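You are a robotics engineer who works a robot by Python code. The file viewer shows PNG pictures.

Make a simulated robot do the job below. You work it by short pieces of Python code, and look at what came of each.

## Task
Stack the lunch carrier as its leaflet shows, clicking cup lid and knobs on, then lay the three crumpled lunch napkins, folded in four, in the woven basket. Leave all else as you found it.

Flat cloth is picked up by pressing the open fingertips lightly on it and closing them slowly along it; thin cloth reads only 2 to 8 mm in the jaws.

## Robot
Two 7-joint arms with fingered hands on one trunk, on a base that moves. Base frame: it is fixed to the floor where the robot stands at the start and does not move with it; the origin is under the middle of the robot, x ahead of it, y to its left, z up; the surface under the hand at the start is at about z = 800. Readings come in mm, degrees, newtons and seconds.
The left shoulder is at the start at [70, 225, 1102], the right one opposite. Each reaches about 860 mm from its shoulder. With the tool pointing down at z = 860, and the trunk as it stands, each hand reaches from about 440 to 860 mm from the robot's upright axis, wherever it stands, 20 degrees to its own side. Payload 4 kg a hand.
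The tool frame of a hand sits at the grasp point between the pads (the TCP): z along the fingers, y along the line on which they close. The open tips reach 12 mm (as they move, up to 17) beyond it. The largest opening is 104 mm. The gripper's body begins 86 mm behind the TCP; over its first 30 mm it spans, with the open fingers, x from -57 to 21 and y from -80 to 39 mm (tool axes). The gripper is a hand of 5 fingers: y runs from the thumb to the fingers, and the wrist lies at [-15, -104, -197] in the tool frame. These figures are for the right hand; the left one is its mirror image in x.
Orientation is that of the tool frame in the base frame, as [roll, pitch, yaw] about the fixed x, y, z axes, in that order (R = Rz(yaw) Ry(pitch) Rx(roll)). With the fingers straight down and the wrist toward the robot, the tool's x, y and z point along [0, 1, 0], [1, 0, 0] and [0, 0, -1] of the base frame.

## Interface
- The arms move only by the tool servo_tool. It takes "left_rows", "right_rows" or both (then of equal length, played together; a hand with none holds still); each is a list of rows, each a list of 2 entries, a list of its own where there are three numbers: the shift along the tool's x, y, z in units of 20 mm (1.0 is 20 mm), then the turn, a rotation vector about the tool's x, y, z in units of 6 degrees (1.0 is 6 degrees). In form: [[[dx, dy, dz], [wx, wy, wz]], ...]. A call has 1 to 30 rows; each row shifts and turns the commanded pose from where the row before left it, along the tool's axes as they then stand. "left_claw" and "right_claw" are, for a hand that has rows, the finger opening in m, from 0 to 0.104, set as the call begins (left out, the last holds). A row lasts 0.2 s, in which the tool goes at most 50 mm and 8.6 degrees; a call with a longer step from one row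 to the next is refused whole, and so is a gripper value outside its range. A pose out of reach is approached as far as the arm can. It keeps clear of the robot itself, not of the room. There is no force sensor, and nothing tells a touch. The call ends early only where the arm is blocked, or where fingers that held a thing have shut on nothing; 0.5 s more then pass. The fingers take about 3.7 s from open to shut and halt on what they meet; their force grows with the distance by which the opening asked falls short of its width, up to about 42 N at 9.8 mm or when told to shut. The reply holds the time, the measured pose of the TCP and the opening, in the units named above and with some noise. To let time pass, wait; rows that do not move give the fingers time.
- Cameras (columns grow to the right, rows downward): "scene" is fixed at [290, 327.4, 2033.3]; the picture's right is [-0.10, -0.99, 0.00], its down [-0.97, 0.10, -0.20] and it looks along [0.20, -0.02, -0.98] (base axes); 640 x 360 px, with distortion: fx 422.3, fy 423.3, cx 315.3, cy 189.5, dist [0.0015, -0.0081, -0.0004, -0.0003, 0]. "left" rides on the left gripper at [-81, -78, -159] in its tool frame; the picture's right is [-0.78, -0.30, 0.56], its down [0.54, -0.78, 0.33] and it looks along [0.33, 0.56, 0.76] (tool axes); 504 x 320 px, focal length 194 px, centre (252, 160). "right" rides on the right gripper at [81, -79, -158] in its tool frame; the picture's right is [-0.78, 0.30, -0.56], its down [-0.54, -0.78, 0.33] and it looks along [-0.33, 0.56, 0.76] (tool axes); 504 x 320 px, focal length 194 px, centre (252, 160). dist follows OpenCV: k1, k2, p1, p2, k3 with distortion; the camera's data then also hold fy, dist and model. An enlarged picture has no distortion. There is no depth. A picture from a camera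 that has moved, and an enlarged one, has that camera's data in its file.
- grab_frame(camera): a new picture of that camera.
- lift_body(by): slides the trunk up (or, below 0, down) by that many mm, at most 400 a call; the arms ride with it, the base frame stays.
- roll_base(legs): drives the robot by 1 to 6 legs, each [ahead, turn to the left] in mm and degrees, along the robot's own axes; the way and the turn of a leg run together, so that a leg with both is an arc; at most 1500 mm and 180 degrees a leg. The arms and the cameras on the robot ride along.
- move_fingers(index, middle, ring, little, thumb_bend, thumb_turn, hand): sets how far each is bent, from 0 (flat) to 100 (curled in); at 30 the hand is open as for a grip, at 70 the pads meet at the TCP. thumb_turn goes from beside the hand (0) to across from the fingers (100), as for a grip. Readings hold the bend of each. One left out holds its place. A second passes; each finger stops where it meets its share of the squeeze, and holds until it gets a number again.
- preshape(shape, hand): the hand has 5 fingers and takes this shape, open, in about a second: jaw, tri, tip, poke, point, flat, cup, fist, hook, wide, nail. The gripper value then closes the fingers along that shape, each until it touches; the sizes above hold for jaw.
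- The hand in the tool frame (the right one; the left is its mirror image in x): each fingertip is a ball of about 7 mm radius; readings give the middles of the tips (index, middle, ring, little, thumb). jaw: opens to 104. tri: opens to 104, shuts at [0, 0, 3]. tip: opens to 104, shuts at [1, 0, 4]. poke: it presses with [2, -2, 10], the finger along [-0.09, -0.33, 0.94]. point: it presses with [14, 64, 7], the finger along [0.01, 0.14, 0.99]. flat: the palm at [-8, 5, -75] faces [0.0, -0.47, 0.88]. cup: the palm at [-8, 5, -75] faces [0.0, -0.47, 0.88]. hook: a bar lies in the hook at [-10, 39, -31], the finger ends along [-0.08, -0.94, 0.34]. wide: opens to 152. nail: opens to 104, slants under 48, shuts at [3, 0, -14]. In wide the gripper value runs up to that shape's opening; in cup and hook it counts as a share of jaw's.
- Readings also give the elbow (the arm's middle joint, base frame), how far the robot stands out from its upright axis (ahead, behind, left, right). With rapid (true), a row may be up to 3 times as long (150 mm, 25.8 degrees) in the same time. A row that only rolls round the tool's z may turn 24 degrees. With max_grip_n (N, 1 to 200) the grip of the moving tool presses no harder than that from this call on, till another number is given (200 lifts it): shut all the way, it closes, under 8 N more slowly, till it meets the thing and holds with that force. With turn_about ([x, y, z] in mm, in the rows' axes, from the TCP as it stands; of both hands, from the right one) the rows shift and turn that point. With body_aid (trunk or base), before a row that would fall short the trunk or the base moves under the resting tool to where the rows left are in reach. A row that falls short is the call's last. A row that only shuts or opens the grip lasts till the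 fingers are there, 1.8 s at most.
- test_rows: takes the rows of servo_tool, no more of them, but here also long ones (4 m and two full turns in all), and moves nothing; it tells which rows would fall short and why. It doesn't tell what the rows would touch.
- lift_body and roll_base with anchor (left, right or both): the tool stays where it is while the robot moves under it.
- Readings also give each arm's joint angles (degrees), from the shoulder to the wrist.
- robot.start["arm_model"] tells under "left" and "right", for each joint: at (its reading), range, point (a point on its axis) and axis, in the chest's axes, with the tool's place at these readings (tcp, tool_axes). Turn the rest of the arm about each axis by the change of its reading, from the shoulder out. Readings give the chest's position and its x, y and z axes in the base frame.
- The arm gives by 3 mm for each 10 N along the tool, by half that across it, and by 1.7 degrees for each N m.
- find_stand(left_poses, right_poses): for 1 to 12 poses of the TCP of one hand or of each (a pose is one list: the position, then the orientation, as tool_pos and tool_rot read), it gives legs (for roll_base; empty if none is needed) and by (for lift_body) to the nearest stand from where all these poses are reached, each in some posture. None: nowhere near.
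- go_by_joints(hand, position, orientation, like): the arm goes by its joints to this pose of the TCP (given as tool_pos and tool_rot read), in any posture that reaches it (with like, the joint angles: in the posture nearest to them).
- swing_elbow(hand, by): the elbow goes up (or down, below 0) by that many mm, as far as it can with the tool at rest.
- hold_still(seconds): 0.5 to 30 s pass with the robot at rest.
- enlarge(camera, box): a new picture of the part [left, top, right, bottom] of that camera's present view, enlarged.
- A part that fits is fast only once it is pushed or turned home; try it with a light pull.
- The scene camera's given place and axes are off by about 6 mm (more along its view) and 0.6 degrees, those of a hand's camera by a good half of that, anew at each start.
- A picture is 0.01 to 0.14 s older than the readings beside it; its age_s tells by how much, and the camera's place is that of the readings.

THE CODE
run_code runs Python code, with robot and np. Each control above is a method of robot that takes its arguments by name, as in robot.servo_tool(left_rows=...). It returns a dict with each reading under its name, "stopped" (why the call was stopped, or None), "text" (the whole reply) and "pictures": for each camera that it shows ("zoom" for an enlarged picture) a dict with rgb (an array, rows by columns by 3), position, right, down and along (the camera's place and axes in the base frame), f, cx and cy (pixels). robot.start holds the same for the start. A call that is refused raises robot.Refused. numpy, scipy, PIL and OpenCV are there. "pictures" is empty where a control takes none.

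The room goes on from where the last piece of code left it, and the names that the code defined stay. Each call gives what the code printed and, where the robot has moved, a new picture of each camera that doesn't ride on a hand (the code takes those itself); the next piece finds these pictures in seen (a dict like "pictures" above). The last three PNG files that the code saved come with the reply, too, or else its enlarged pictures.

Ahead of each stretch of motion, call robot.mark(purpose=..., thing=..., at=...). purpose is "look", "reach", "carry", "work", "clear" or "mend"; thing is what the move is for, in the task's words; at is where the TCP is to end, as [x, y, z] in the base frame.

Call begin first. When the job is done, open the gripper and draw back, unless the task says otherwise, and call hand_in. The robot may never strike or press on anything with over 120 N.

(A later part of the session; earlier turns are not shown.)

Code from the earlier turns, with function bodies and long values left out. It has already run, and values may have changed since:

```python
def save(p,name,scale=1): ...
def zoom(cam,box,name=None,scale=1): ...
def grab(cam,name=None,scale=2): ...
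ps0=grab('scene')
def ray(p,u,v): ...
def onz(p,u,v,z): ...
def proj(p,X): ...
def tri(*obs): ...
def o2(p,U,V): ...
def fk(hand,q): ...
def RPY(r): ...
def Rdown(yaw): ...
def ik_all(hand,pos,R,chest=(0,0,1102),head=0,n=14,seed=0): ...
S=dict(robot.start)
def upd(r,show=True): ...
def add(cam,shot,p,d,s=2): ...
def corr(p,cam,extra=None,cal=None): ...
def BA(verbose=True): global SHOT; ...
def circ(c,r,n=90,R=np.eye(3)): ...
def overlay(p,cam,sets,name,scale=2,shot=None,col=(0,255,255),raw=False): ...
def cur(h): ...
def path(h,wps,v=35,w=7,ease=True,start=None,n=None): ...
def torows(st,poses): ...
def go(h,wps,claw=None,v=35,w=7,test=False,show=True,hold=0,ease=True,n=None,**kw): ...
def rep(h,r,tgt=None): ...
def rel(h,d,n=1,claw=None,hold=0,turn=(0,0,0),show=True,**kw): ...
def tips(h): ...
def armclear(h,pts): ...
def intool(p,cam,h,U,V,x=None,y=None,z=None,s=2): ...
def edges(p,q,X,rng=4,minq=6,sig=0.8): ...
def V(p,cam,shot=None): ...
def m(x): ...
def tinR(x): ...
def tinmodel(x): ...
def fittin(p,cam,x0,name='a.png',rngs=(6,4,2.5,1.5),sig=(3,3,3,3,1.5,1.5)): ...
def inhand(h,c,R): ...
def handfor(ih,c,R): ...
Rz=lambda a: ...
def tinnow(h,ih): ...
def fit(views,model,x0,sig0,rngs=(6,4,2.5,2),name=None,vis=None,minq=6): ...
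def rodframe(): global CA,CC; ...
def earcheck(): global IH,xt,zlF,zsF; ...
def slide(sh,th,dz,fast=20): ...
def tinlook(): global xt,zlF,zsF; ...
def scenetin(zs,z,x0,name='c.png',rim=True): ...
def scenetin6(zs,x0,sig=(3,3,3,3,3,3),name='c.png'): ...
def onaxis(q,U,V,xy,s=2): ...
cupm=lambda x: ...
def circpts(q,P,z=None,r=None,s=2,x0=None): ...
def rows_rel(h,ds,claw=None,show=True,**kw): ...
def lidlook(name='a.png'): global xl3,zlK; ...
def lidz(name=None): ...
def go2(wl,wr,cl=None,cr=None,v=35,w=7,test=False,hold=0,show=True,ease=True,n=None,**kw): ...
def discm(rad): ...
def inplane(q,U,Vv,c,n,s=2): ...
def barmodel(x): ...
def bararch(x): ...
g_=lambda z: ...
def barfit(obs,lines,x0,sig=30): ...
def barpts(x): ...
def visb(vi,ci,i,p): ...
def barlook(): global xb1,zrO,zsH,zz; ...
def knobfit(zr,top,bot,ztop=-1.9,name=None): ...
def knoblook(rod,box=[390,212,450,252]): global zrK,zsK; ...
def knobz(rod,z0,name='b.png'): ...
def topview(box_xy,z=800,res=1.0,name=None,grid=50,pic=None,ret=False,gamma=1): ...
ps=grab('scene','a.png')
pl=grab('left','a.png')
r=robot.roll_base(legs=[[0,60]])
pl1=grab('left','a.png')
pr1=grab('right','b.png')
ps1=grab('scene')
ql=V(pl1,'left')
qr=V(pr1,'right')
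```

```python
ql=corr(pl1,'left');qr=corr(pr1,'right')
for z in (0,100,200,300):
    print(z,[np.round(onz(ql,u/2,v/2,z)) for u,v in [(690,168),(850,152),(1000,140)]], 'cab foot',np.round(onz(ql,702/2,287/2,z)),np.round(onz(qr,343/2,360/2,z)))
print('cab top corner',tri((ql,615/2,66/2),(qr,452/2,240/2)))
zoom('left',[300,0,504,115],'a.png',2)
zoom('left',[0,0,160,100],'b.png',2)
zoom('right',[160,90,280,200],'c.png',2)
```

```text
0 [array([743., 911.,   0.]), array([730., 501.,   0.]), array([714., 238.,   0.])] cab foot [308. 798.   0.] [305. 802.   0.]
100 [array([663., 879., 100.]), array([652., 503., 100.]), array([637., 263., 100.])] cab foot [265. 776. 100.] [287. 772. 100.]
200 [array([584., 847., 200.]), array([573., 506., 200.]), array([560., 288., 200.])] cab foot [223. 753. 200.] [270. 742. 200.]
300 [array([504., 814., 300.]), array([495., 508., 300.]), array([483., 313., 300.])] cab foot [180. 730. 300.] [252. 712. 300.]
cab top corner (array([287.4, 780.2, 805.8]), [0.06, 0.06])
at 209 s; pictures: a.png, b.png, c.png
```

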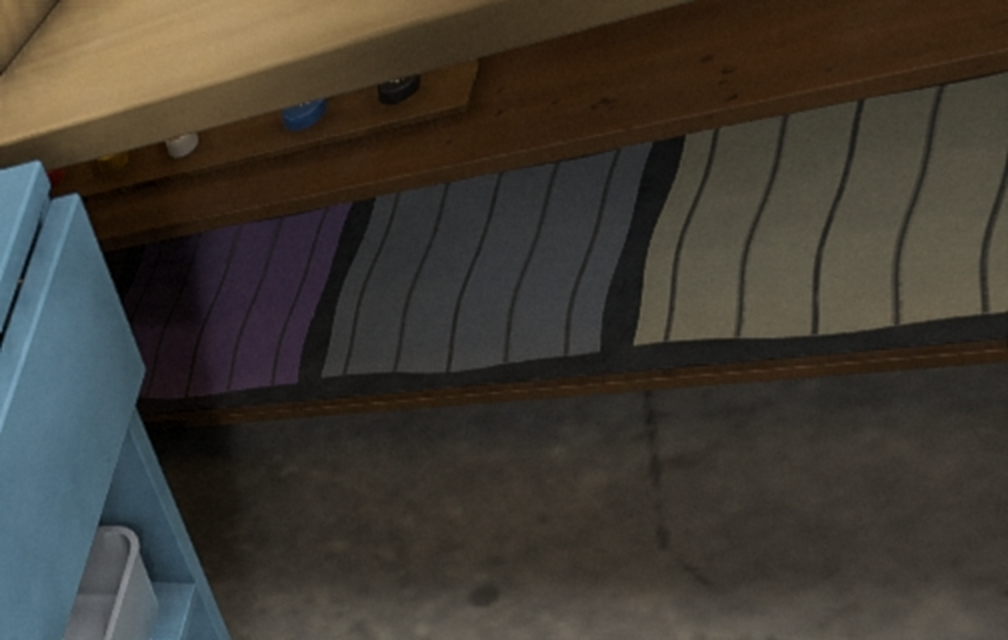

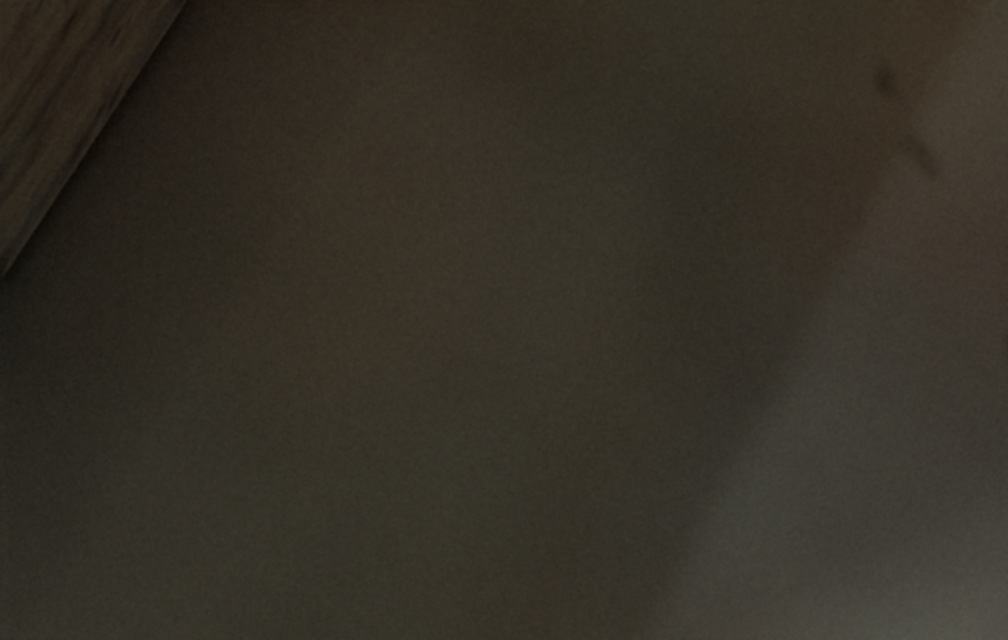

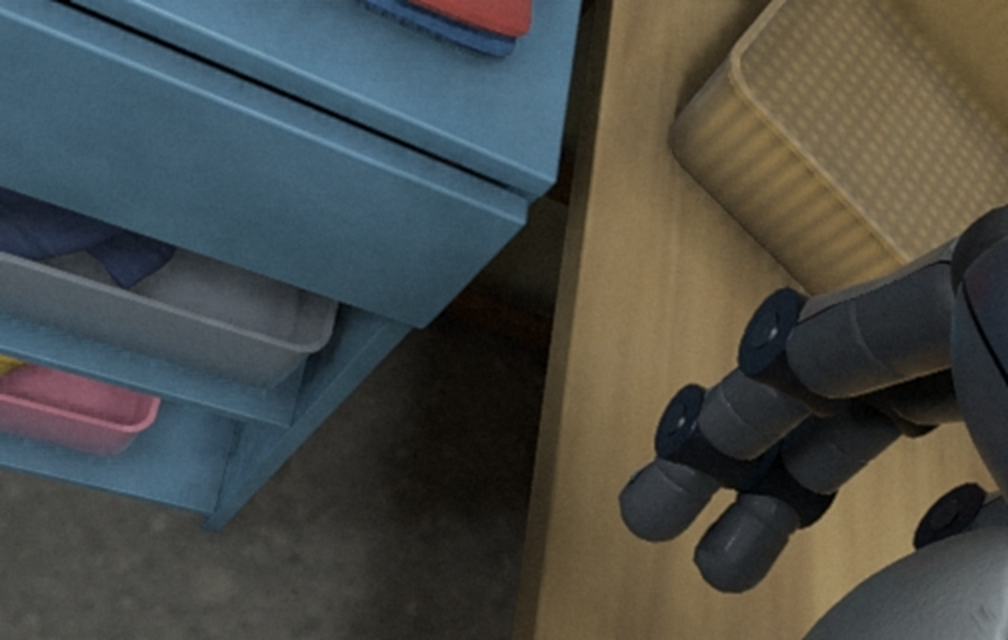

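```python
def ony(q,u,v,y):
    o,d=ray(q,u,v); return o+d*(y-o[1])/d[1]
for yy in (1130,1150):
    print([np.round(ony(ql,u,v,yy)) for u,v in [(29,0),(1,43)]])
qs=corr(ps,'scene')
print('shelf front edge',[np.round(onz(qs,47,300,z)) for z in (1200,1250,1300,1400)])
print('table left corner',tri((ql,451/2,103/2),(qr,486/2,103/2)))
for base,hd,cz in [((120,300),15,1250),((120,260),20,1250),((110,300),20,1280)]:
    print('stand',base,hd,cz)
    for h,p,yaw in [('left',(712,569,812),80),('right',(697,349,812),110),('left',(450,640,812),80),('right',(450,400,812),110),('left',(700,640,812),80),('right',(700,400,812),110),('left',(600,640,1080),80),('right',(600,400,1080),110),('left',(535,893,830),110),('right',(807,317,812),105),('right',(830,75,812),90),('right',(854,9,812),90)]:
        sol=ik_all(h,np.array(p,float),Rdown(yaw),chest=(base[0],base[1],cz),head=hd,n=8)
        sol=[s for s in sol if s[0]<2]
        print(h,p,yaw,len(sol),[(round(s[1]),np.round(s[3]).astype(int).tolist()) for s in sol[:4]])
```

```text
[array([  45., 1130., 1239.]), array([ -56., 1130., 1238.])]
[array([  53., 1150., 1241.]), array([ -52., 1150., 1240.])]
shelf front edge [array([ 300.,  843., 1200.]), array([ 299.,  812., 1250.]), array([ 298.,  781., 1300.]), array([ 297.,  719., 1400.])]
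table left corner (array([ 340.2, 1142.8,  794.9]), [0.46, 0.46])
stand (120, 300) 15 1250
left (712, 569, 812) 80 8 [(50, [336, 727, 1078]), (50, [334, 725, 1073]), (48, [325, 714, 1053]), (48, [325, 714, 1053])]
right (697, 349, 812) 110 8 [(52, [503, 10, 1063]), (52, [498, 11, 1057]), (51, [493, 12, 1049]), (51, [492, 12, 1049])]
left (450, 640, 812) 80 8 [(24, [100, 831, 1105]), (24, [66, 791, 1051]), (24, [93, 825, 1095]), (24, [80, 812, 1075])]
right (450, 400, 812) 110 8 [(25, [327, 50, 933]), (24, [336, 49, 936]), (24, [342, 48, 938]), (21, [412, 47, 970])]
left (700, 640, 812) 80 8 [(57, [311, 757, 1085]), (56, [308, 754, 1079]), (54, [301, 742, 1057]), (54, [300, 741, 1056])]
right (700, 400, 812) 110 8 [(45, [507, 59, 1051]), (45, [505, 60, 1049]), (45, [504, 60, 1048]), (45, [505, 59, 1049])]
left (600, 640, 1080) 80 8 [(33, [250, 839, 1198]), (33, [253, 834, 1180]), (33, [245, 845, 1235]), (33, [252, 834, 1181])]
right (600, 400, 1080) 110 8 [(26, [566, 47, 1312]), (26, [564, 48, 1325]), (26, [564, 48, 1325]), (26, [564, 48, 1325])]
left (535, 893, 830) 110 8 [(60, [132, 827, 1095]), (60, [149, 851, 1155]), (60, [132, 826, 1093]), (60, [130, 801, 1053])]
right (807, 317, 812) 105 8 [(51, [535, 37, 1104]), (50, [521, 39, 1079]), (49, [519, 39, 1074]), (48, [512, 42, 1063])]
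right (830, 75, 812) 90 8 [(71, [478, -93, 1117]), (71, [477, -93, 1115]), (67, [464, -88, 1088]), (67, [462, -87, 1085])]
right (854, 9, 812) 90 8 [(60, [462, -92, 1091]), (60, [476, -100, 1123]), (60, [462, -91, 1090]), (60, [455, -82, 1070])]
stand (120, 260) 20 1250
left (712, 569, 812) 80 8 [(45, [322, 686, 1085]), (45, [320, 682, 1078]), (43, [315, 675, 1064]), (43, [315, 675, 1064])]
right (697, 349, 812) 110 8 [(49, [520, 4, 1054]), (49, [520, 4, 1054]), (49, [520, 4, 1054]), (49, [520, 4, 1054])]
left (450, 640, 812) 80 8 [(30, [74, 786, 1097]), (30, [71, 782, 1090]), (30, [65, 776, 1080]), (30, [59, 765, 1066])]
right (450, 400, 812) 110 8 [(22, [346, 50, 931]), (22, [361, 48, 935]), (20, [393, 48, 947]), (18, [497, 73, 1017])]
left (700, 640, 812) 80 8 [(50, [299, 706, 1081]), (50, [299, 705, 1080]), (49, [296, 699, 1069]), (48, [295, 696, 1065])]
right (700, 400, 812) 110 8 [(46, [529, 53, 1055]), (46, [527, 53, 1053]), (46, [527, 53, 1053]), (46, [527, 53, 1053])]
left (600, 640, 1080) 80 8 [(41, [227, 800, 1201]), (41, [223, 805, 1229]), (41, [228, 799, 1197]), (41, [223, 805, 1230])]
right (600, 400, 1080) 110 7 [(27, [583, 54, 1331]), (27, [583, 54, 1331]), (27, [583, 54, 1331]), (27, [586, 52, 1316])]
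left (535, 893, 830) 110 8 [(69, [147, 801, 1130]), (69, [148, 801, 1132]), (69, [148, 802, 1132]), (69, [141, 779, 1084])]
right (807, 317, 812) 105 8 [(53, [555, 23, 1104]), (52, [542, 24, 1079]), (51, [537, 25, 1072]), (50, [531, 27, 1063])]
right (830, 75, 812) 90 8 [(66, [499, -120, 1122]), (66, [499, -120, 1122]), (66, [508, -120, 1138]), (65, [484, -117, 1094])]
right (854, 9, 812) 90 8 [(68, [478, -127, 1098]), (68, [496, -132, 1137]), (68, [481, -129, 1105]), (68, [470, -121, 1079])]
stand (110, 300) 20 1280
left (712, 569, 812) 80 8 [(38, [325, 687, 1094]), (38, [325, 687, 1093]), (38, [324, 686, 1090]), (38, [324, 686, 1090])]
right (697, 349, 812) 110 8 [(54, [487, 17, 1067]), (54, [493, 16, 1074]), (54, [484, 18, 1064]), (54, [484, 18, 1064])]
left (450, 640, 812) 80 8 [(33, [82, 806, 1092]), (33, [72, 795, 1077]), (33, [73, 795, 1078]), (33, [64, 782, 1062])]
right (450, 400, 812) 110 8 [(28, [337, 43, 968]), (28, [327, 44, 965]), (28, [316, 46, 963]), (27, [376, 41, 982])]
left (700, 640, 812) 80 8 [(44, [306, 719, 1100]), (44, [305, 718, 1098]), (43, [302, 712, 1088]), (43, [302, 712, 1088])]
right (700, 400, 812) 110 8 [(50, [513, 63, 1082]), (50, [501, 64, 1067]), (49, [497, 65, 1063]), (49, [496, 65, 1061])]
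left (600, 640, 1080) 80 8 [(40, [238, 829, 1218]), (40, [241, 818, 1184]), (40, [236, 834, 1243]), (40, [238, 827, 1210])]
right (600, 400, 1080) 110 8 [(22, [574, 51, 1324]), (22, [574, 51, 1324]), (22, [574, 51, 1324]), (22, [576, 49, 1309])]
left (535, 893, 830) 110 8 [(70, [136, 811, 1101]), (70, [143, 828, 1132]), (70, [147, 833, 1145]), (70, [150, 836, 1152])]
right (807, 317, 812) 105 8 [(56, [538, 45, 1127]), (54, [518, 46, 1095]), (54, [518, 46, 1095]), (53, [514, 48, 1088])]
right (830, 75, 812) 90 8 [(68, [466, -76, 1112]), (68, [482, -81, 1141]), (68, [468, -77, 1115]), (68, [456, -69, 1093])]
right (854, 9, 812) 90 8 [(56, [468, -79, 1119]), (56, [484, -85, 1151]), (56, [471, -81, 1125]), (56, [460, -71, 1099])]
at 209 s; pictures: none, as the robot has not moved
```

```python
def segd(a,b,P):
    ab=b-a; t=np.clip(((P-a)@ab)/(ab@ab),0,1); return np.linalg.norm(P-(a+t[:,None]*ab),axis=1)
# carrier surface points
CP=[]
for z in (830,870,910,950,975):
    for a in range(0,360,20): CP.append([363+60*np.cos(np.radians(a)),129+60*np.sin(np.radians(a)),z])
    CP+= [[367,213,z],[359,47,z]]
CP+=[[367,212,1018],[377,202,1018],[357,202,1018],[359,48,1018],[369,58,1018],[349,58,1018]]+[[363,y,1043] for y in range(85,180,15)]
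CP=np.array(CP,float)
SH=np.array([[x,805,z] for x in range(-300,301,30) for z in (1240,1262)]+[[300,y,z] for y in range(805,1130,30) for z in (1240,1262)]+[[x,y,1240] for x in range(-100,301,50) for y in range(850,1000,50)],float)
def armgeo(h,p,R,base,hd,cz,sw):
    sg=1 if h=='left' else -1
    c,s=np.cos(np.radians(hd)),np.sin(np.radians(hd))
    sh=np.array([base[0]+70*c-sg*225*s,base[1]+70*s+sg*225*c,cz])
    w=np.array(p,float)+R@np.array([15*sg,-104,-197.])
    d=np.linalg.norm(w-sh)
    if d>636: return None
    a=(w-sh)/d; l=(330**2-310.5**2+d*d)/(2*d); r=np.sqrt(max(330**2-l*l,0))
    o=np.cross([0,0,1.],a)*sg; o/=np.linalg.norm(o); dn=np.cross(a,o); dn*=-np.sign(dn[2])
    e=sh+a*l+r*(o*np.cos(np.radians(sw))+dn*np.sin(np.radians(sw)))
    cam=np.array(p,float)+R@np.array([-81*sg,-78,-159.])
    return sh,e,w,cam
def clear(h,p,R,base,hd,cz,sws=(-15,10,35)):
    m=1e9
    for sw in sws:
        g=armgeo(h,p,R,base,hd,cz,sw)
        if g is None: return -999
        sh,e,w,cam=g
        P=CP if h=='right' else SH
        m=min(m,segd(sh,e,P).min()-55,segd(e,w,P).min()-45,np.linalg.norm(P-cam,axis=1).min()-25)
    return m
PO=[('left',(712,569,812),90),('right',(697,349,812),115),('left',(480,640,812),90),('right',(480,400,812),115),('left',(720,640,812),90),('right',(720,400,812),115),('left',(600,640,1080),90),('right',(600,400,1080),115),('left',(520,640,950),90),('left',(535,893,830),120),('left',(500,800,1000),120),('right',(807,317,812),110),('right',(830,75,812),95),('right',(854,9,812),90)]
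res=[]
for bx in (90,120,140):
  for by in range(160,361,20):
    for hd in range(-10,41,5):
      for cz in (1250,1290,1330,1370,1410):
        c=[clear(h,p,Rdown(y),(bx,by),hd,cz) for h,p,y in PO]
        res.append((min(c),bx,by,hd,cz,np.round(c).astype(int).tolist()))
res.sort(reverse=True)
for r_ in res[:12]: print(r_)
for bx in (90,120):
    print([r_ for r_ in res if r_[1]==bx][:3])
```

```text
(np.float64(14.24232147572286), 140, 160, 25, 1250, [158, 83, 59, 16, 174, 76, 41, 118, 29, 81, 14, 95, 125, 132])
(np.float64(12.141645791662924), 140, 160, 20, 1290, [152, 92, 55, 13, 167, 83, 35, 139, 27, 75, 12, 105, 144, 153])
(np.float64(9.21450186879646), 140, 160, 20, 1250, [140, 79, 57, 9, 148, 70, 35, 116, 26, 71, 14, 91, 129, 137])
(np.float64(9.023298715876834), 140, 180, 30, 1250, [164, 80, 47, 25, 187, 75, 31, 116, 15, 72, 9, 89, 108, 114])
(np.float64(7.7883820606715375), 120, 180, 25, 1250, [160, 66, 45, 8, 181, 59, 28, 108, 12, 68, 8, 78, 108, 116])
(np.float64(7.571865347892015), 140, 180, 25, 1250, [142, 77, 43, 17, 151, 71, 22, 114, 9, 60, 8, 87, 113, 120])
(np.float64(5.975258226818369), 140, 160, 15, 1290, [137, 84, 56, 6, 144, 74, 32, 135, 26, 67, 13, 98, 145, 155])
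(np.float64(5.853239053966043), 140, 180, 20, 1250, [126, 73, 42, 10, 128, 65, 16, 112, 6, 51, 7, 85, 117, 125])
(np.float64(5.8263890718438205), 140, 180, 15, 1290, [123, 80, 39, 7, 124, 72, 13, 131, 6, 45, 6, 93, 134, 143])
(np.float64(5.805321146120178), 140, 180, 25, 1290, [156, 92, 41, 21, 176, 86, 23, 138, 10, 62, 6, 104, 130, 138])
(np.float64(5.619437519124425), 120, 160, 20, 1290, [171, 80, 56, 6, 205, 71, 39, 132, 28, 87, 12, 94, 137, 147])
(np.float64(5.285490741566392), 140, 180, 20, 1290, [137, 87, 39, 14, 144, 79, 17, 135, 7, 51, 5, 99, 133, 141])
[(np.float64(-6.336001665910324), 90, 180, 20, 1250, [169, 47, 44, -6, 201, 38, 29, 98, 11, 71, 7, 59, 104, 114]), (np.float64(-7.325697966367912), 90, 180, 15, 1250, [148, 41, 42, -7, 160, 31, 23, 96, 8, 61, 7, 54, 105, 116]), (np.float64(-8.103564676806087), 90, 200, 20, 1250, [153, 41, 32, -8, 171, 33, 11, 94, -8, 49, -8, 53, 93, 102])]
[(np.float64(7.7883820606715375), 120, 180, 25, 1250, [160, 66, 45, 8, 181, 59, 28, 108, 12, 68, 8, 78, 108, 116]), (np.float64(5.619437519124425), 120, 160, 20, 1290, [171, 80, 56, 6, 205, 71, 39, 132, 28, 87, 12, 94, 137, 147]), (np.float64(5.151879911566368), 120, 180, 20, 1290, [154, 76, 39, 7, 172, 68, 21, 128, 8, 59, 5, 89, 127, 136])]
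at 209 s; pictures: none, as the robot has not moved
```

```python
z1=zoom('scene',[330,230,600,360],'a.png',2)
im=g_(z1) if False else None
from PIL import Image
a=z1['rgb'].astype(float)/255
Image.fromarray((a**0.55*255).astype(np.uint8)).resize((a.shape[1]*2,a.shape[0]*2),Image.LANCZOS).save('a.png')
a=ps0['rgb'][230:360,330:600].astype(float)/255
Image.fromarray((a**0.55*255).astype(np.uint8)).resize((1080,520),Image.LANCZOS).save('b.png')
print(robot.start.keys())
print({k:v for k,v in robot.start['arm_model'].items() if k not in('left','right')})
print(robot.start['arm_model']['right'])
```

```text
dict_keys(['stopped', 'text', 'clock', 'left_tool_pos', 'left_tool_rot', 'left_opening', 'left_shape', 'left_bend', 'left_fingertips', 'left_joint angles', 'left_elbow', 'right_tool_pos', 'right_tool_rot', 'right_opening', 'right_shape', 'right_bend', 'right_fingertips', 'right_joint angles', 'right_elbow', 'trunk travel left (down, up)', 'robot x, y, heading', 'stands out', 'chest position', 'chest axes', 'pictures', 'arm_model'])
{}
{'at': [77.5, 48.37, -55.83, 116.61, 59.84, -97.58, 56.44], 'range': [[-66.0, 170.0], [-23.0, 147.0], [-147.0, 147.0], [2.0, 144.0], [-164.0, 164.0], [-115.0, 115.0], [-172.0, 172.0]], 'point': [[69.8, -155.0, 0.1], [69.8, -225.0, 0.1], [134.0, -299.0, -14.2], [298.4, -460.7, -39.1], [352.0, -387.2, 5.3], [427.4, -213.0, 97.0], [460.5, -213.0, 53.0]], 'axis': [[0.0, -1.0, 0.0], [-0.2163, 0.0, -0.9763], [0.6486, -0.7475, -0.1437], [-0.231, -0.3732, 0.8985], [0.358, 0.8262, 0.4351], [0.6661, -0.5525, 0.501], [0.6013, 0.0005, -0.799]], 'slides': [False, False, False, False, False, False, False], 'tcp': [531.7, -197.9, -100.3], 'tool_axes': [[-0.0006, 1.0, 0.0002], [1.0, 0.0006, -0.0006], [-0.0006, 0.0002, -1.0]]}
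at 209 s; pictures: a.png, b.png
```

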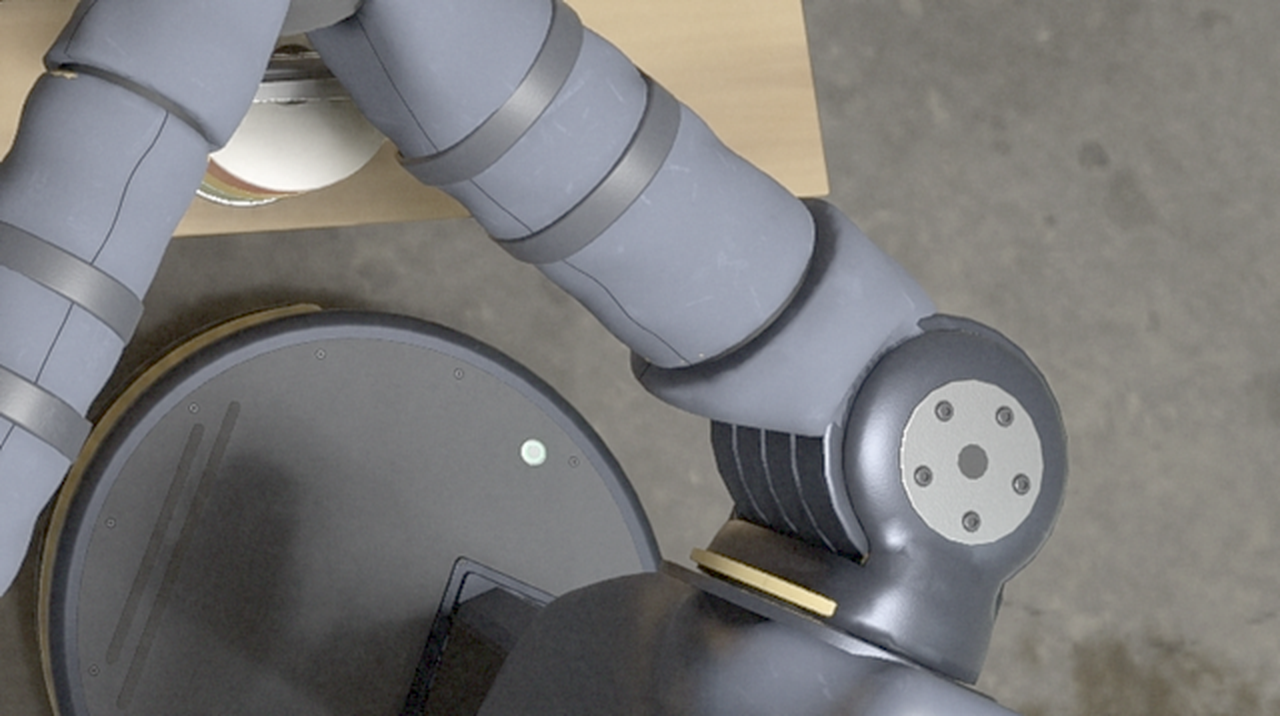

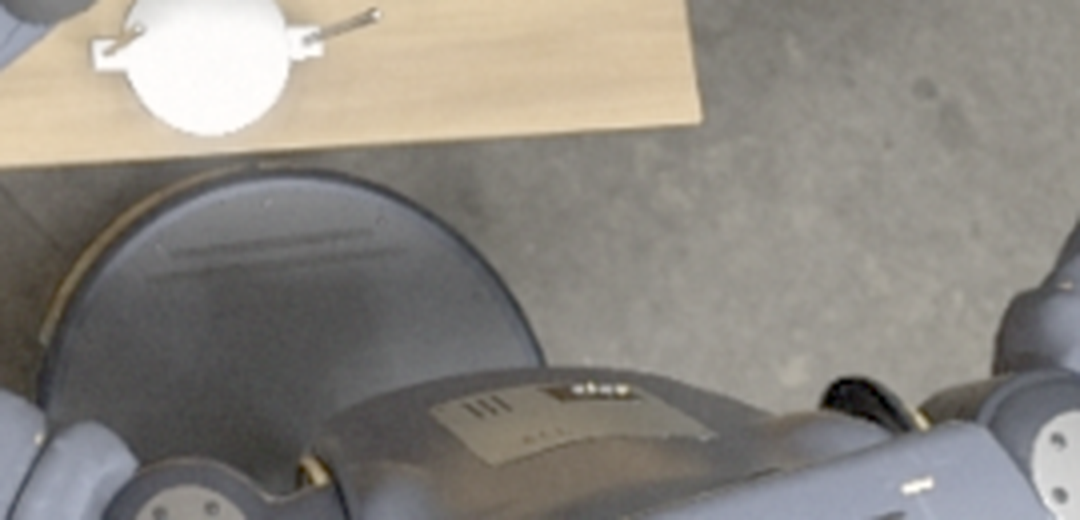

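```python
q0=corr(ps0,'scene');q1=corr(ps,'scene')
o0,d0=ray(q0,477.5,327.5);o1,d1=ray(q1,500,359)
o0=o0-np.array([0,0,1102.]);o1=o1-np.array([-55,0,1192.])
A=np.stack([d0,-d1],1);t=np.linalg.lstsq(A,o1-o0,rcond=None)[0]
print(o0+d0*t[0],o1+d1*t[1])
for z in (900,1000,1050,1100,1150): print(z,np.round(onz(q0,330+560/4,230+367/4,z)))
# base top / column
q2=corr(z1,'scene') if False else corr(ps1,'scene')
for z in (200,250,300): print(z,np.round(onz(q2,422,330,z)),np.round(onz(q2,400,285,z)))
a=pl['rgb'].astype(float)/255
Image.fromarray((pr1['rgb'].astype(float)/255)**0.5*255 .__float__() if False else ((pr1['rgb'].astype(float)/255)**0.5*255).astype(np.uint8)).resize((1008,640),Image.LANCZOS).save('a.png')
```

```text
[128.5 -33.2 -97.3] [130.  -36.1 -96.5]
900 [129. -54. 900.]
1000 [ 142.  -20. 1000.]
1050 [ 149.   -3. 1050.]
1100 [ 156.   14. 1100.]
1150 [ 163.   31. 1150.]
200 [ 21. -87. 200.] [211. -24. 200.]
250 [ 28. -76. 250.] [213. -14. 250.]
300 [ 36. -64. 300.] [215.  -5. 300.]
at 209 s; pictures: a.png
```

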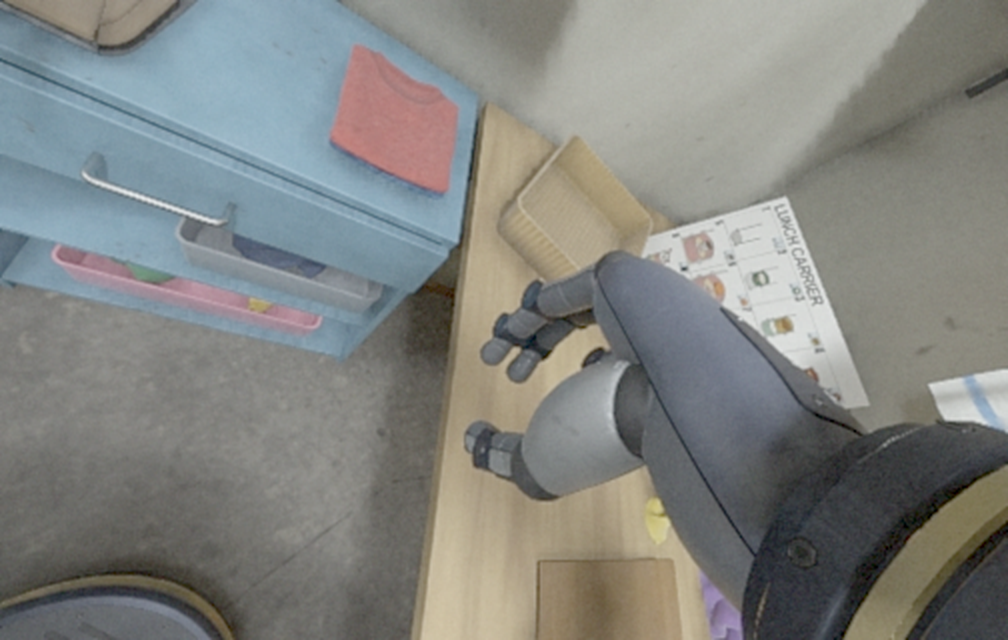

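```python
robot.mark(purpose='reach',thing='yellow napkin',at=[620,570,990])
r=robot.lift_body(by=110);upd(r)
r=go2([((92,608,1000),124)],[((250,420,1030),149)],cl=34,cr=34,v=40)
print(S['robot x, y, heading'],S['chest position'])
```

```text
stopped None t 211.2
left [-187.3, 642.9, 1129.1] [179.7, 0.0, 130.8] open 56.6 q [96.6, 88.2, -92.7, 105.8, 92.9, -56.4, -2.7] elb [-489.0, 358.9, 1305.0]
right [184.9, 467.4, 1219.3] [-179.9, 0.0, 160.5] open 26.1 q [101.7, 19.6, -83.0, 103.4, 67.8, -87.8, 73.7] elb [408.0, 176.0, 1370.0]
left t 213.7 stopped None pos [92.4, 607.9, 1000.5] rot [180.0, -0.3, 123.9] open 32.4 err [ 0.4 -0.1  0.5] 
  q [84.1, 46.3, -100.3, 96.2, 63.0, -43.6, 35.4] elb [-295.0, 491.0, 1275.0] chest [-55.1, 0.2, 1302.9]
  >> ["left joints allow a turn about the tool's z of: [130.0, -180.0]", "right joints allow a turn about the tool's z of: [100.0, -230.0]"]
right t 213.7 stopped None pos [249.8, 419.1, 1030.8] rot [-179.9, 0.0, 149.0] open 32.4 err [-0.2 -0.9  0.8] 
  q [83.7, 30.8, -96.8, 114.5, 43.6, -82.3, 91.1] elb [450.0, 131.0, 1268.0] chest [-55.1, 0.2, 1302.9]
  >> ["left joints allow a turn about the tool's z of: [130.0, -180.0]", "right joints allow a turn about the tool's z of: [100.0, -230.0]"]
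[-53.3, -1.8, 60.8] [-55.1, 0.2, 1302.9]
at 214 s; pictures: scene
```

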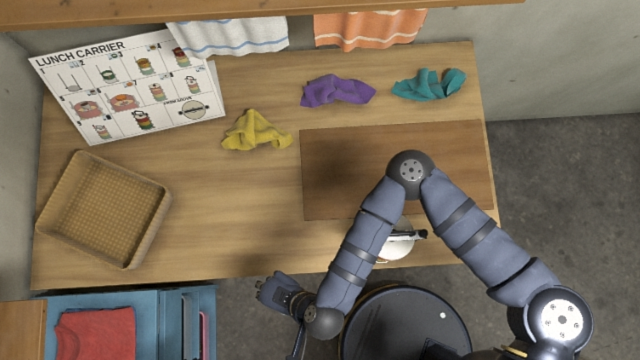

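```python
r=robot.roll_base(legs=[[70,0],[194,-38.8]]);upd(r)
print(S['robot x, y, heading'],S['chest position'])
pl2=grab('left','a.png');pr2=grab('right','b.png');ps2=grab('scene')
```

```text
stopped None t 217.1
left [618.9, 568.5, 1001.0] [-180.0, -0.1, 85.0] open 32.4 q [84.1, 46.4, -100.2, 96.3, 63.1, -43.7, 35.4] elb [245.0, 721.0, 1275.0]
right [623.3, 321.9, 1030.7] [-179.9, 0.1, 110.1] open 32.8 q [84.0, 30.8, -97.3, 114.5, 43.7, -82.0, 91.4] elb [598.0, -28.0, 1270.0]
[121.5, 188.4, 21.8] [122.3, 188.5, 1303.2]
at 217 s; pictures: scene, a.png, b.png
```

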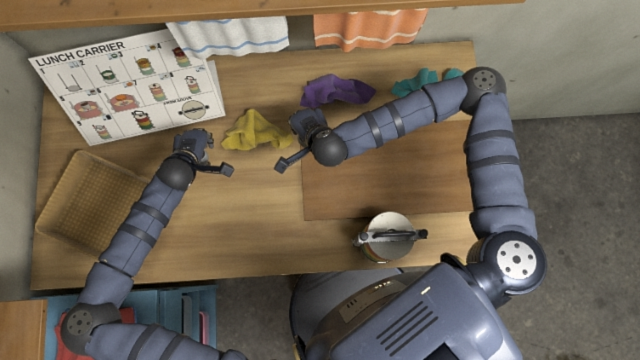

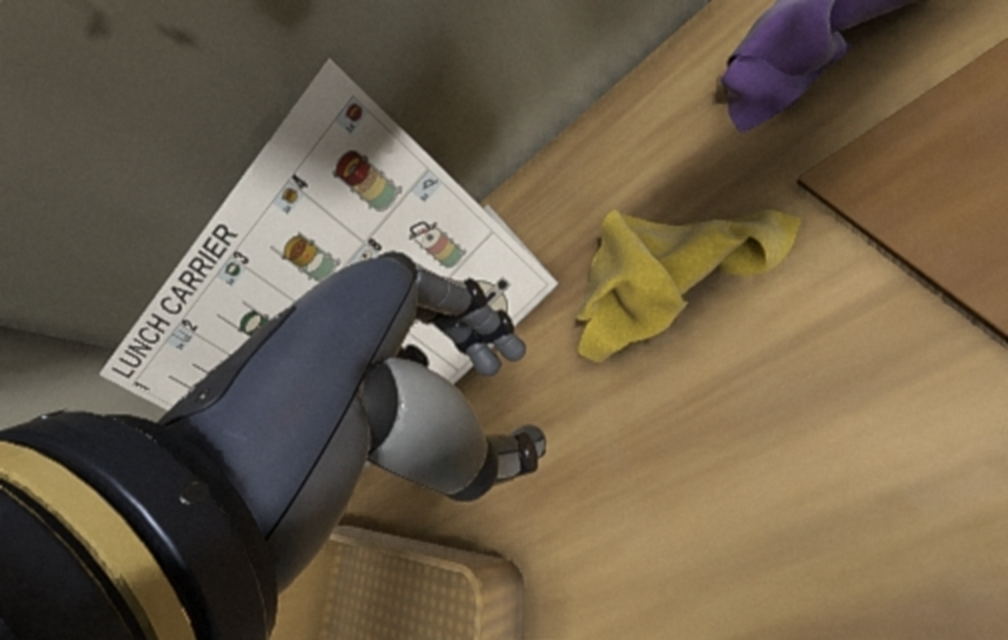

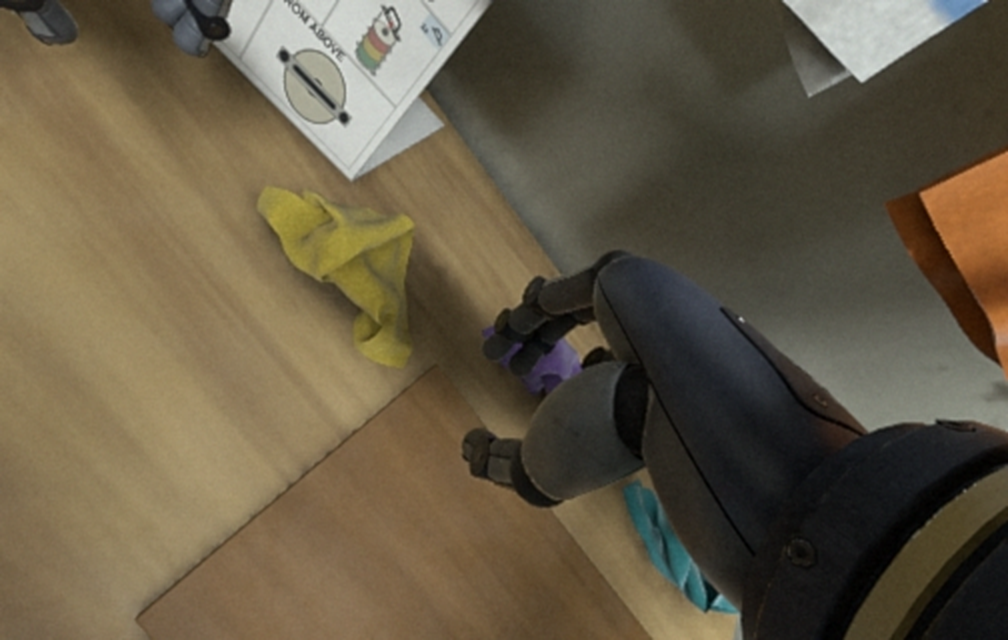

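```python
zl=zoom('left',[280,95,410,190],'a.png',2)
zr=zoom('right',[110,85,230,190],'b.png',2)
zs=zoom('scene',[210,95,305,160],'c.png',2)
print(zl['rgb'].shape,zr['rgb'].shape,zs['rgb'].shape, zl.keys())
```

```text
(320, 504, 3) (320, 504, 3) (358, 640, 3) dict_keys(['position', 'right', 'down', 'along', 'f', 'cx', 'cy', 'age_s', 'rgb'])
at 217 s; pictures: a.png, b.png, c.png
```

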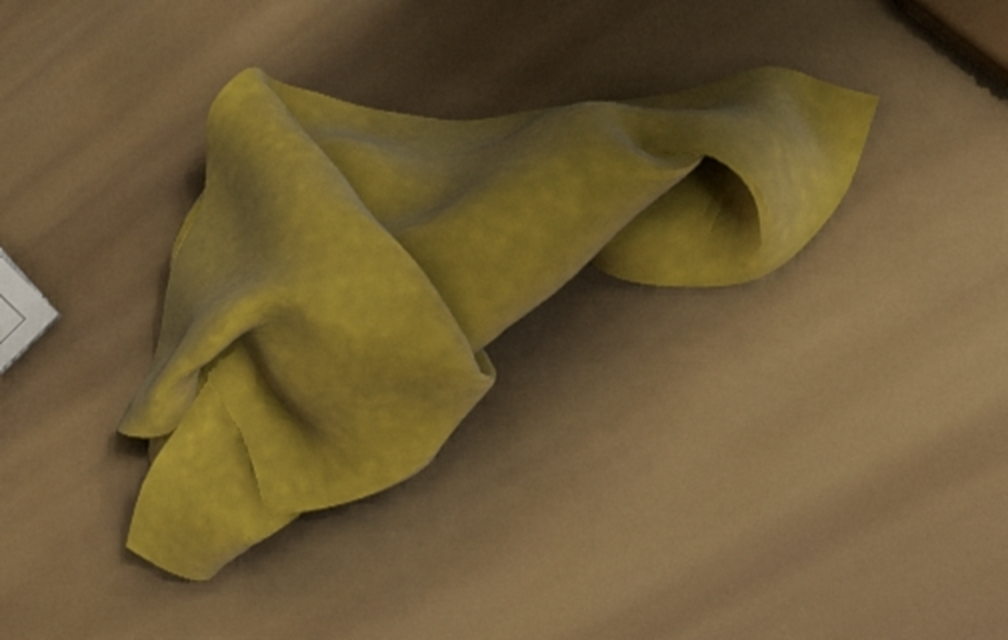

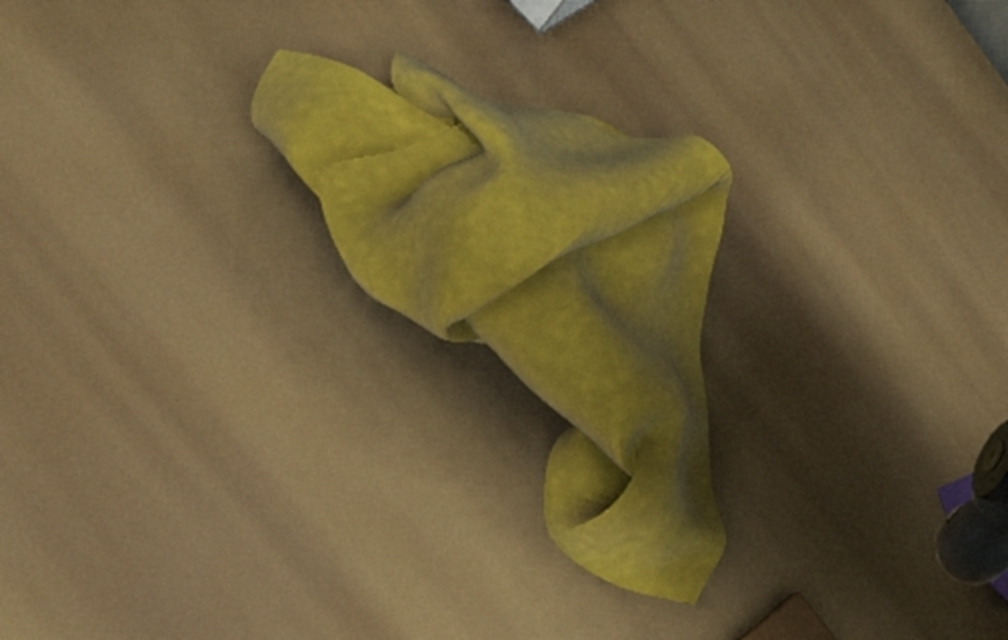

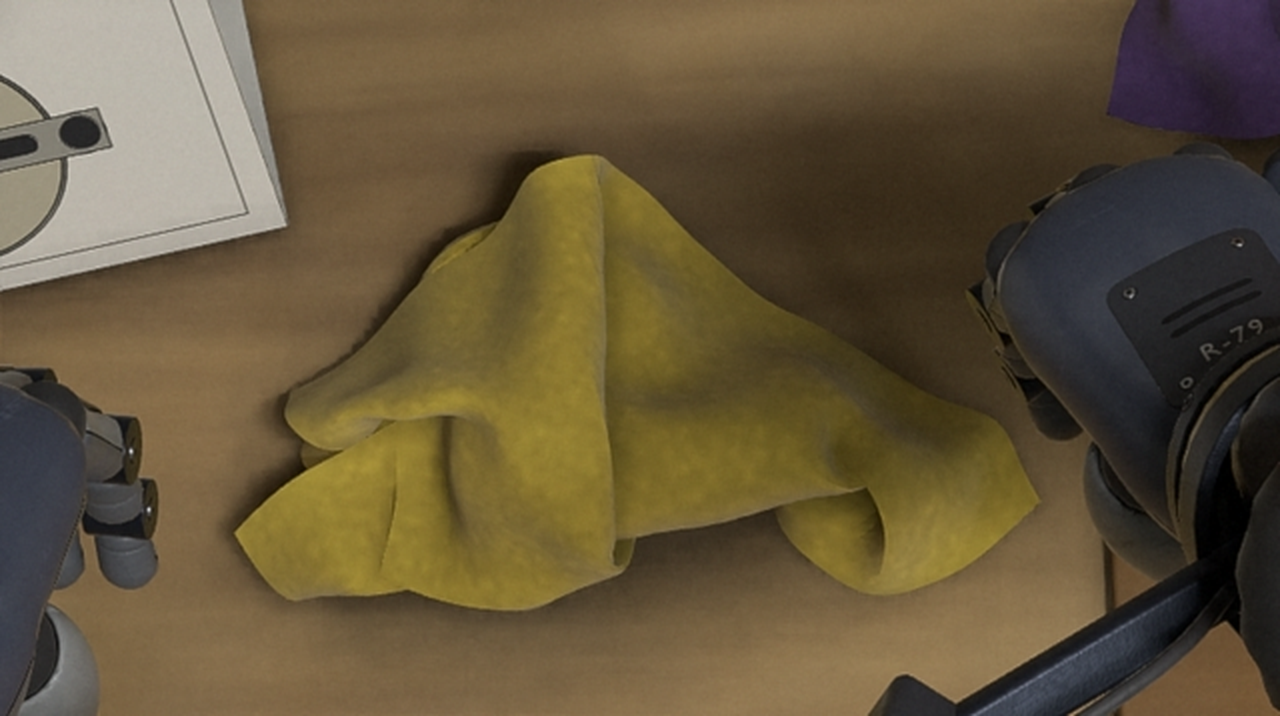

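```python
def T3(views,pts):
    obs=[(q,p[0]/2,p[1]/2) for q,p in zip(views,pts) if p is not None]
    X,e=tri(*obs); return np.round(X,1),e
vw=[corr(zl,'left'),corr(zr,'right'),corr(zs,'scene')]
for n,p in dict(R=[(878,97),(695,603),(1040,502)],L=[(126,546),(277,50),(235,534)],M=[(265,512),None,(383,575)],tip=[(117,432),(395,55),(287,400)],top=[(250,68),(730,175),(600,157)],knee=[(492,378),(447,335),(617,567)],curl=[(703,157),(630,477),(866,488)],L2=[(205,580),(252,112),(292,599)],R2=[(780,68),(725,540),(998,422)],R3=[(762,270),(560,535),(882,578)]).items():
    print(n,T3(vw,p))
```

```text
R (array([697.2, 349.4, 800.5]), [0.34, 0.86, 1.13])
L (array([704. , 566.1, 824.2]), [0.89, 0.67, 0.81])
M (array([689.6, 528.5, 819.6]), [1.28, 1.28])
tip (array([738.6, 551.4, 821.3]), [0.92, 2.12, 3.03])
top (array([790.2, 457.2, 850.8]), [1.9, 0.44, 1.83])
knee (array([681.8, 463.4, 828.3]), [0.49, 0.91, 0.46])
curl (array([695.2, 395. , 832.5]), [0.52, 0.26, 0.78])
L2 (array([685.6, 553.2, 818.8]), [1.6, 1.71, 0.79])
R2 (array([719.4, 358.7, 803.6]), [1.16, 1.42, 0.61])
R3 (array([680. , 395.3, 795.5]), [1.21, 0.98, 1.07])
at 217 s; pictures: none, as the robot has not moved
```

```python
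wl=[((695,553,880),80),((700,550,850),80),((700,550,813),80)]
wr=[((697,364,885),106),((702,368,850),106),((702,368,813),106)]
print(go2(wl,wr,test=True))
```

```text
every row is in reach
left fingertips at the last pose, as now bent (base frame): [[722.0, 537.0, 809.0], [725.0, 555.0, 809.0], [698.0, 576.0, 868.0], [699.0, 588.0, 875.0], [676.0, 554.0, 810.0]]
right fingertips at the last pose, as now bent (base frame): [[723.0, 383.0, 809.0], [728.0, 366.0, 809.0], [702.0, 342.0, 869.0], [703.0, 331.0, 875.0], [678.0, 361.0, 810.0]]
None
at 217 s; pictures: scene
```

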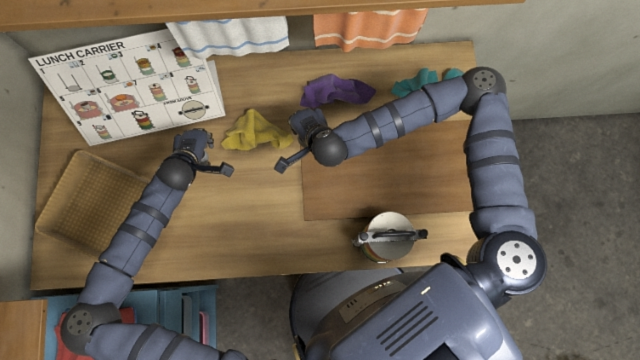

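```python
robot.mark(purpose='reach',thing='yellow napkin',at=[700,550,813])
r=go2(wl,wr,v=28)
def hz(name_l='a.png',name_r='b.png'):
    global zl,zr
    if name_l: zl=zoom('left',[170,120,360,260],name_l,2)
    if name_r: zr=zoom('right',[144,120,334,260],name_r,2)
hz()
```

```text
left t 219.8 stopped None pos [700.1, 549.3, 814.1] rot [179.9, 0.0, 80.1] open 32.8 err [ 0.1 -0.7  1.1] 
  q [65.0, 20.5, -100.6, 50.2, 79.9, -23.4, 4.6] elb [333.0, 619.0, 1166.0] chest [122.2, 188.0, 1303.0]
  >> ["left joints allow a turn about the tool's z of: [0.0, 0.0]", "right joints allow a turn about the tool's z of: [70.0, -40.0]"]
right t 219.8 stopped None pos [701.6, 367.8, 812.9] rot [-179.9, 0.0, 106.0] open 32.8 err [-0.4 -0.2 -0.1] 
  q [63.8, 14.3, -103.8, 69.7, 28.8, -56.5, 90.7] elb [563.0, 54.0, 1155.0] chest [122.2, 188.0, 1303.0]
  >> ["left joints allow a turn about the tool's z of: [0.0, 0.0]", "right joints allow a turn about the tool's z of: [70.0, -40.0]"]
at 220 s; pictures: scene, a.png, b.png
```

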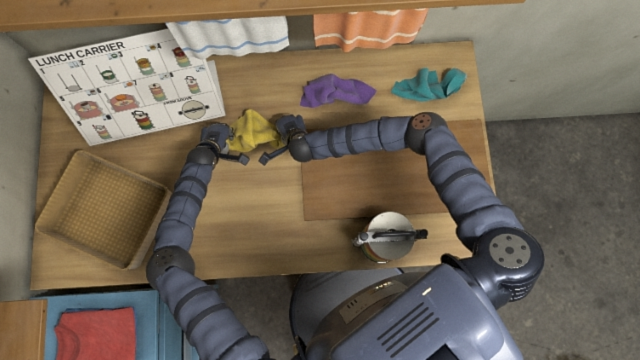

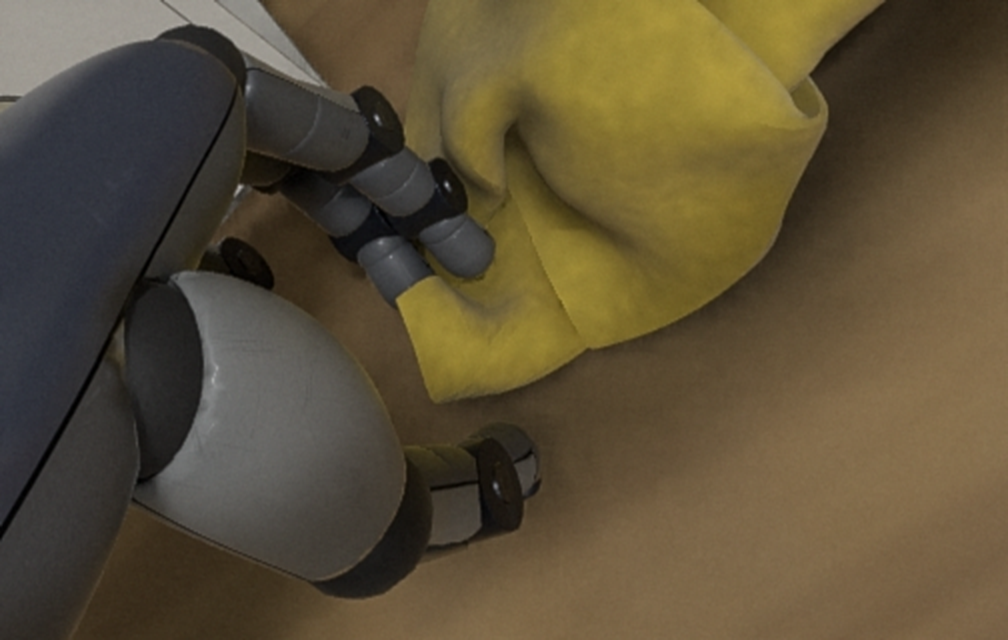

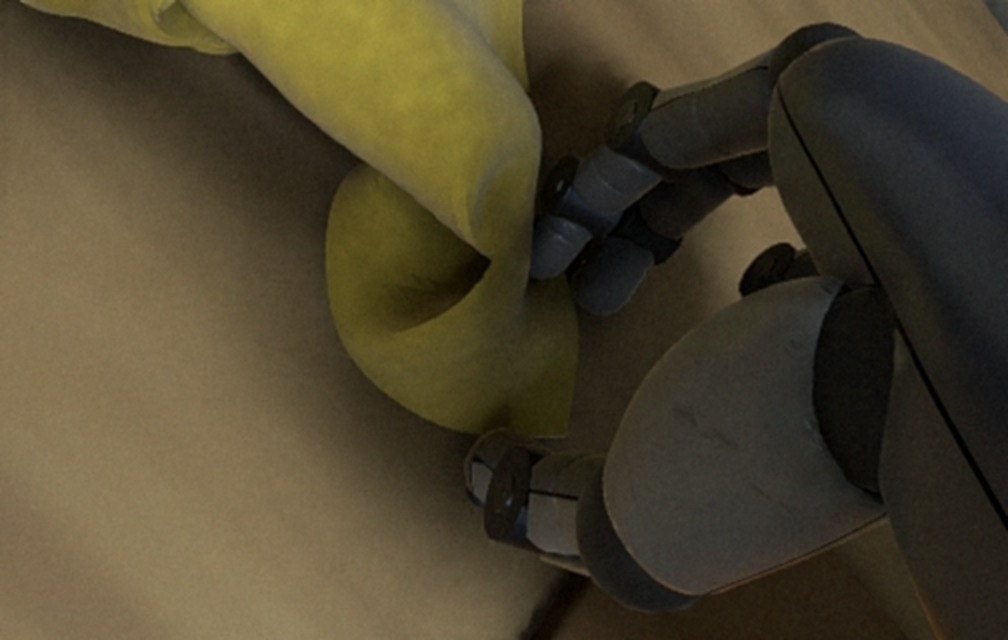

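```python
robot.mark(purpose='work',thing='yellow napkin',at=[700,550,813])
Z=[[0,0,0],[0,0,0]]
r=robot.servo_tool(left_rows=[Z]*5,right_rows=[Z]*5,left_claw=0.0,right_claw=0.0,max_grip_n=15);upd(r)
print(S['left_fingertips'],S['right_fingertips'])
hz()
```

```text
stopped None t 222.9
left [700.1, 550.3, 814.9] [-180.0, -0.2, 80.1] open 0.0 q [65.1, 20.6, -100.7, 50.3, 79.7, -23.6, 4.8] elb [333.0, 619.0, 1167.0]
right [701.5, 367.9, 813.5] [-179.9, 0.0, 106.0] open 0.0 q [63.8, 14.3, -103.8, 69.9, 28.9, -56.6, 90.7] elb [563.0, 54.0, 1156.0]
[[-10.0, 2.4, 3.6], [7.5, -1.5, 1.2], [25.1, -5.1, -65.1], [36.6, -5.3, -69.3], [1.4, -9.6, 3.0]] [[8.7, 2.5, 3.4], [-7.4, -0.7, 3.9], [-24.9, -5.8, -65.8], [-36.7, -5.9, -70.2], [0.3, -6.8, 3.1]]
at 223 s; pictures: scene, a.png, b.png
```

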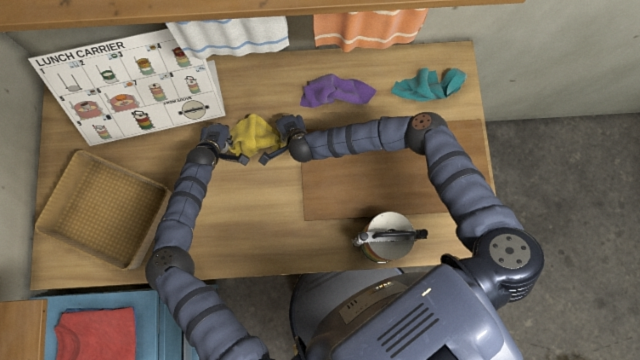

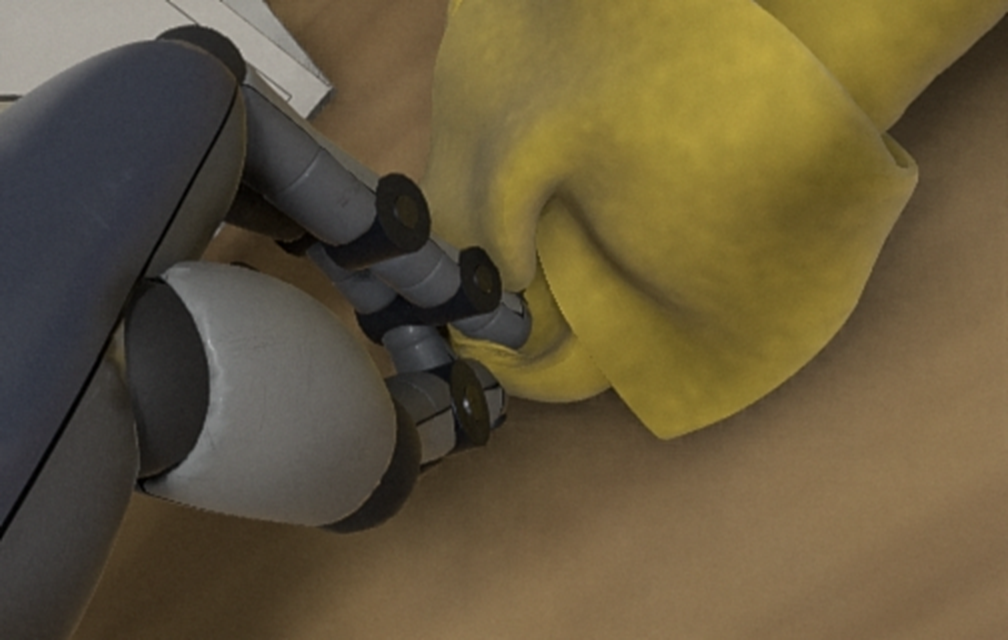

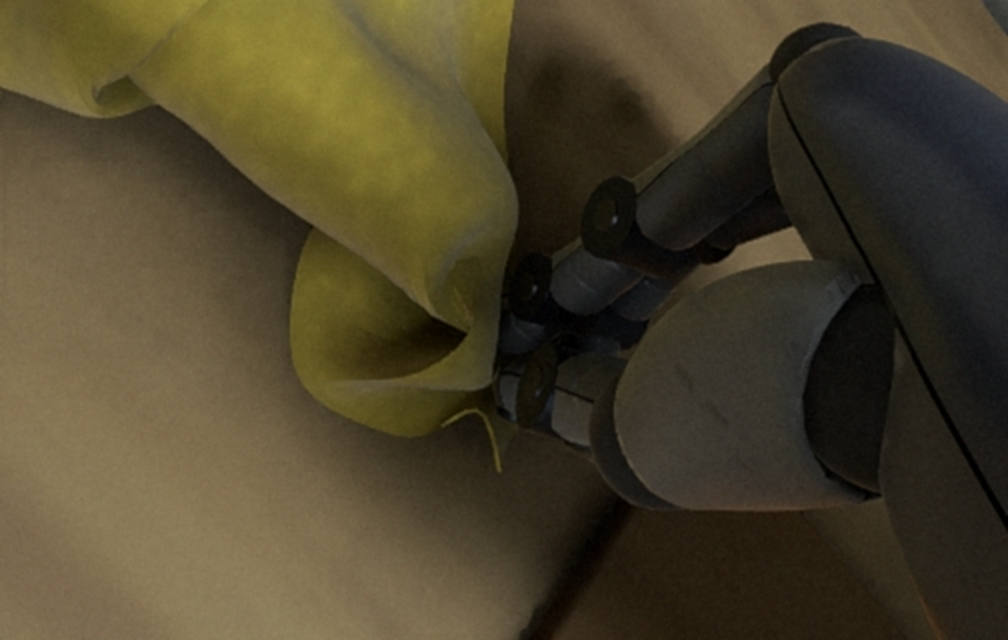

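```python
def zg(cam,box,name,gam=0.6,scale=2):
    p=robot.enlarge(camera=cam,box=list(box))['pictures']['zoom']
    a=(p['rgb'].astype(float)/255)**gam
    Image.fromarray((a*255).astype(np.uint8)).resize((p['rgb'].shape[1]*scale,p['rgb'].shape[0]*scale),Image.LANCZOS).save(name)
    return p
zl=zg('left',[225,170,309,224],'a.png')
zr=zg('right',[195,170,279,224],'b.png',0.5)
zs=zg('scene',[210,100,317,160],'c.png')
```

```text
at 223 s; pictures: a.png, b.png, c.png
```

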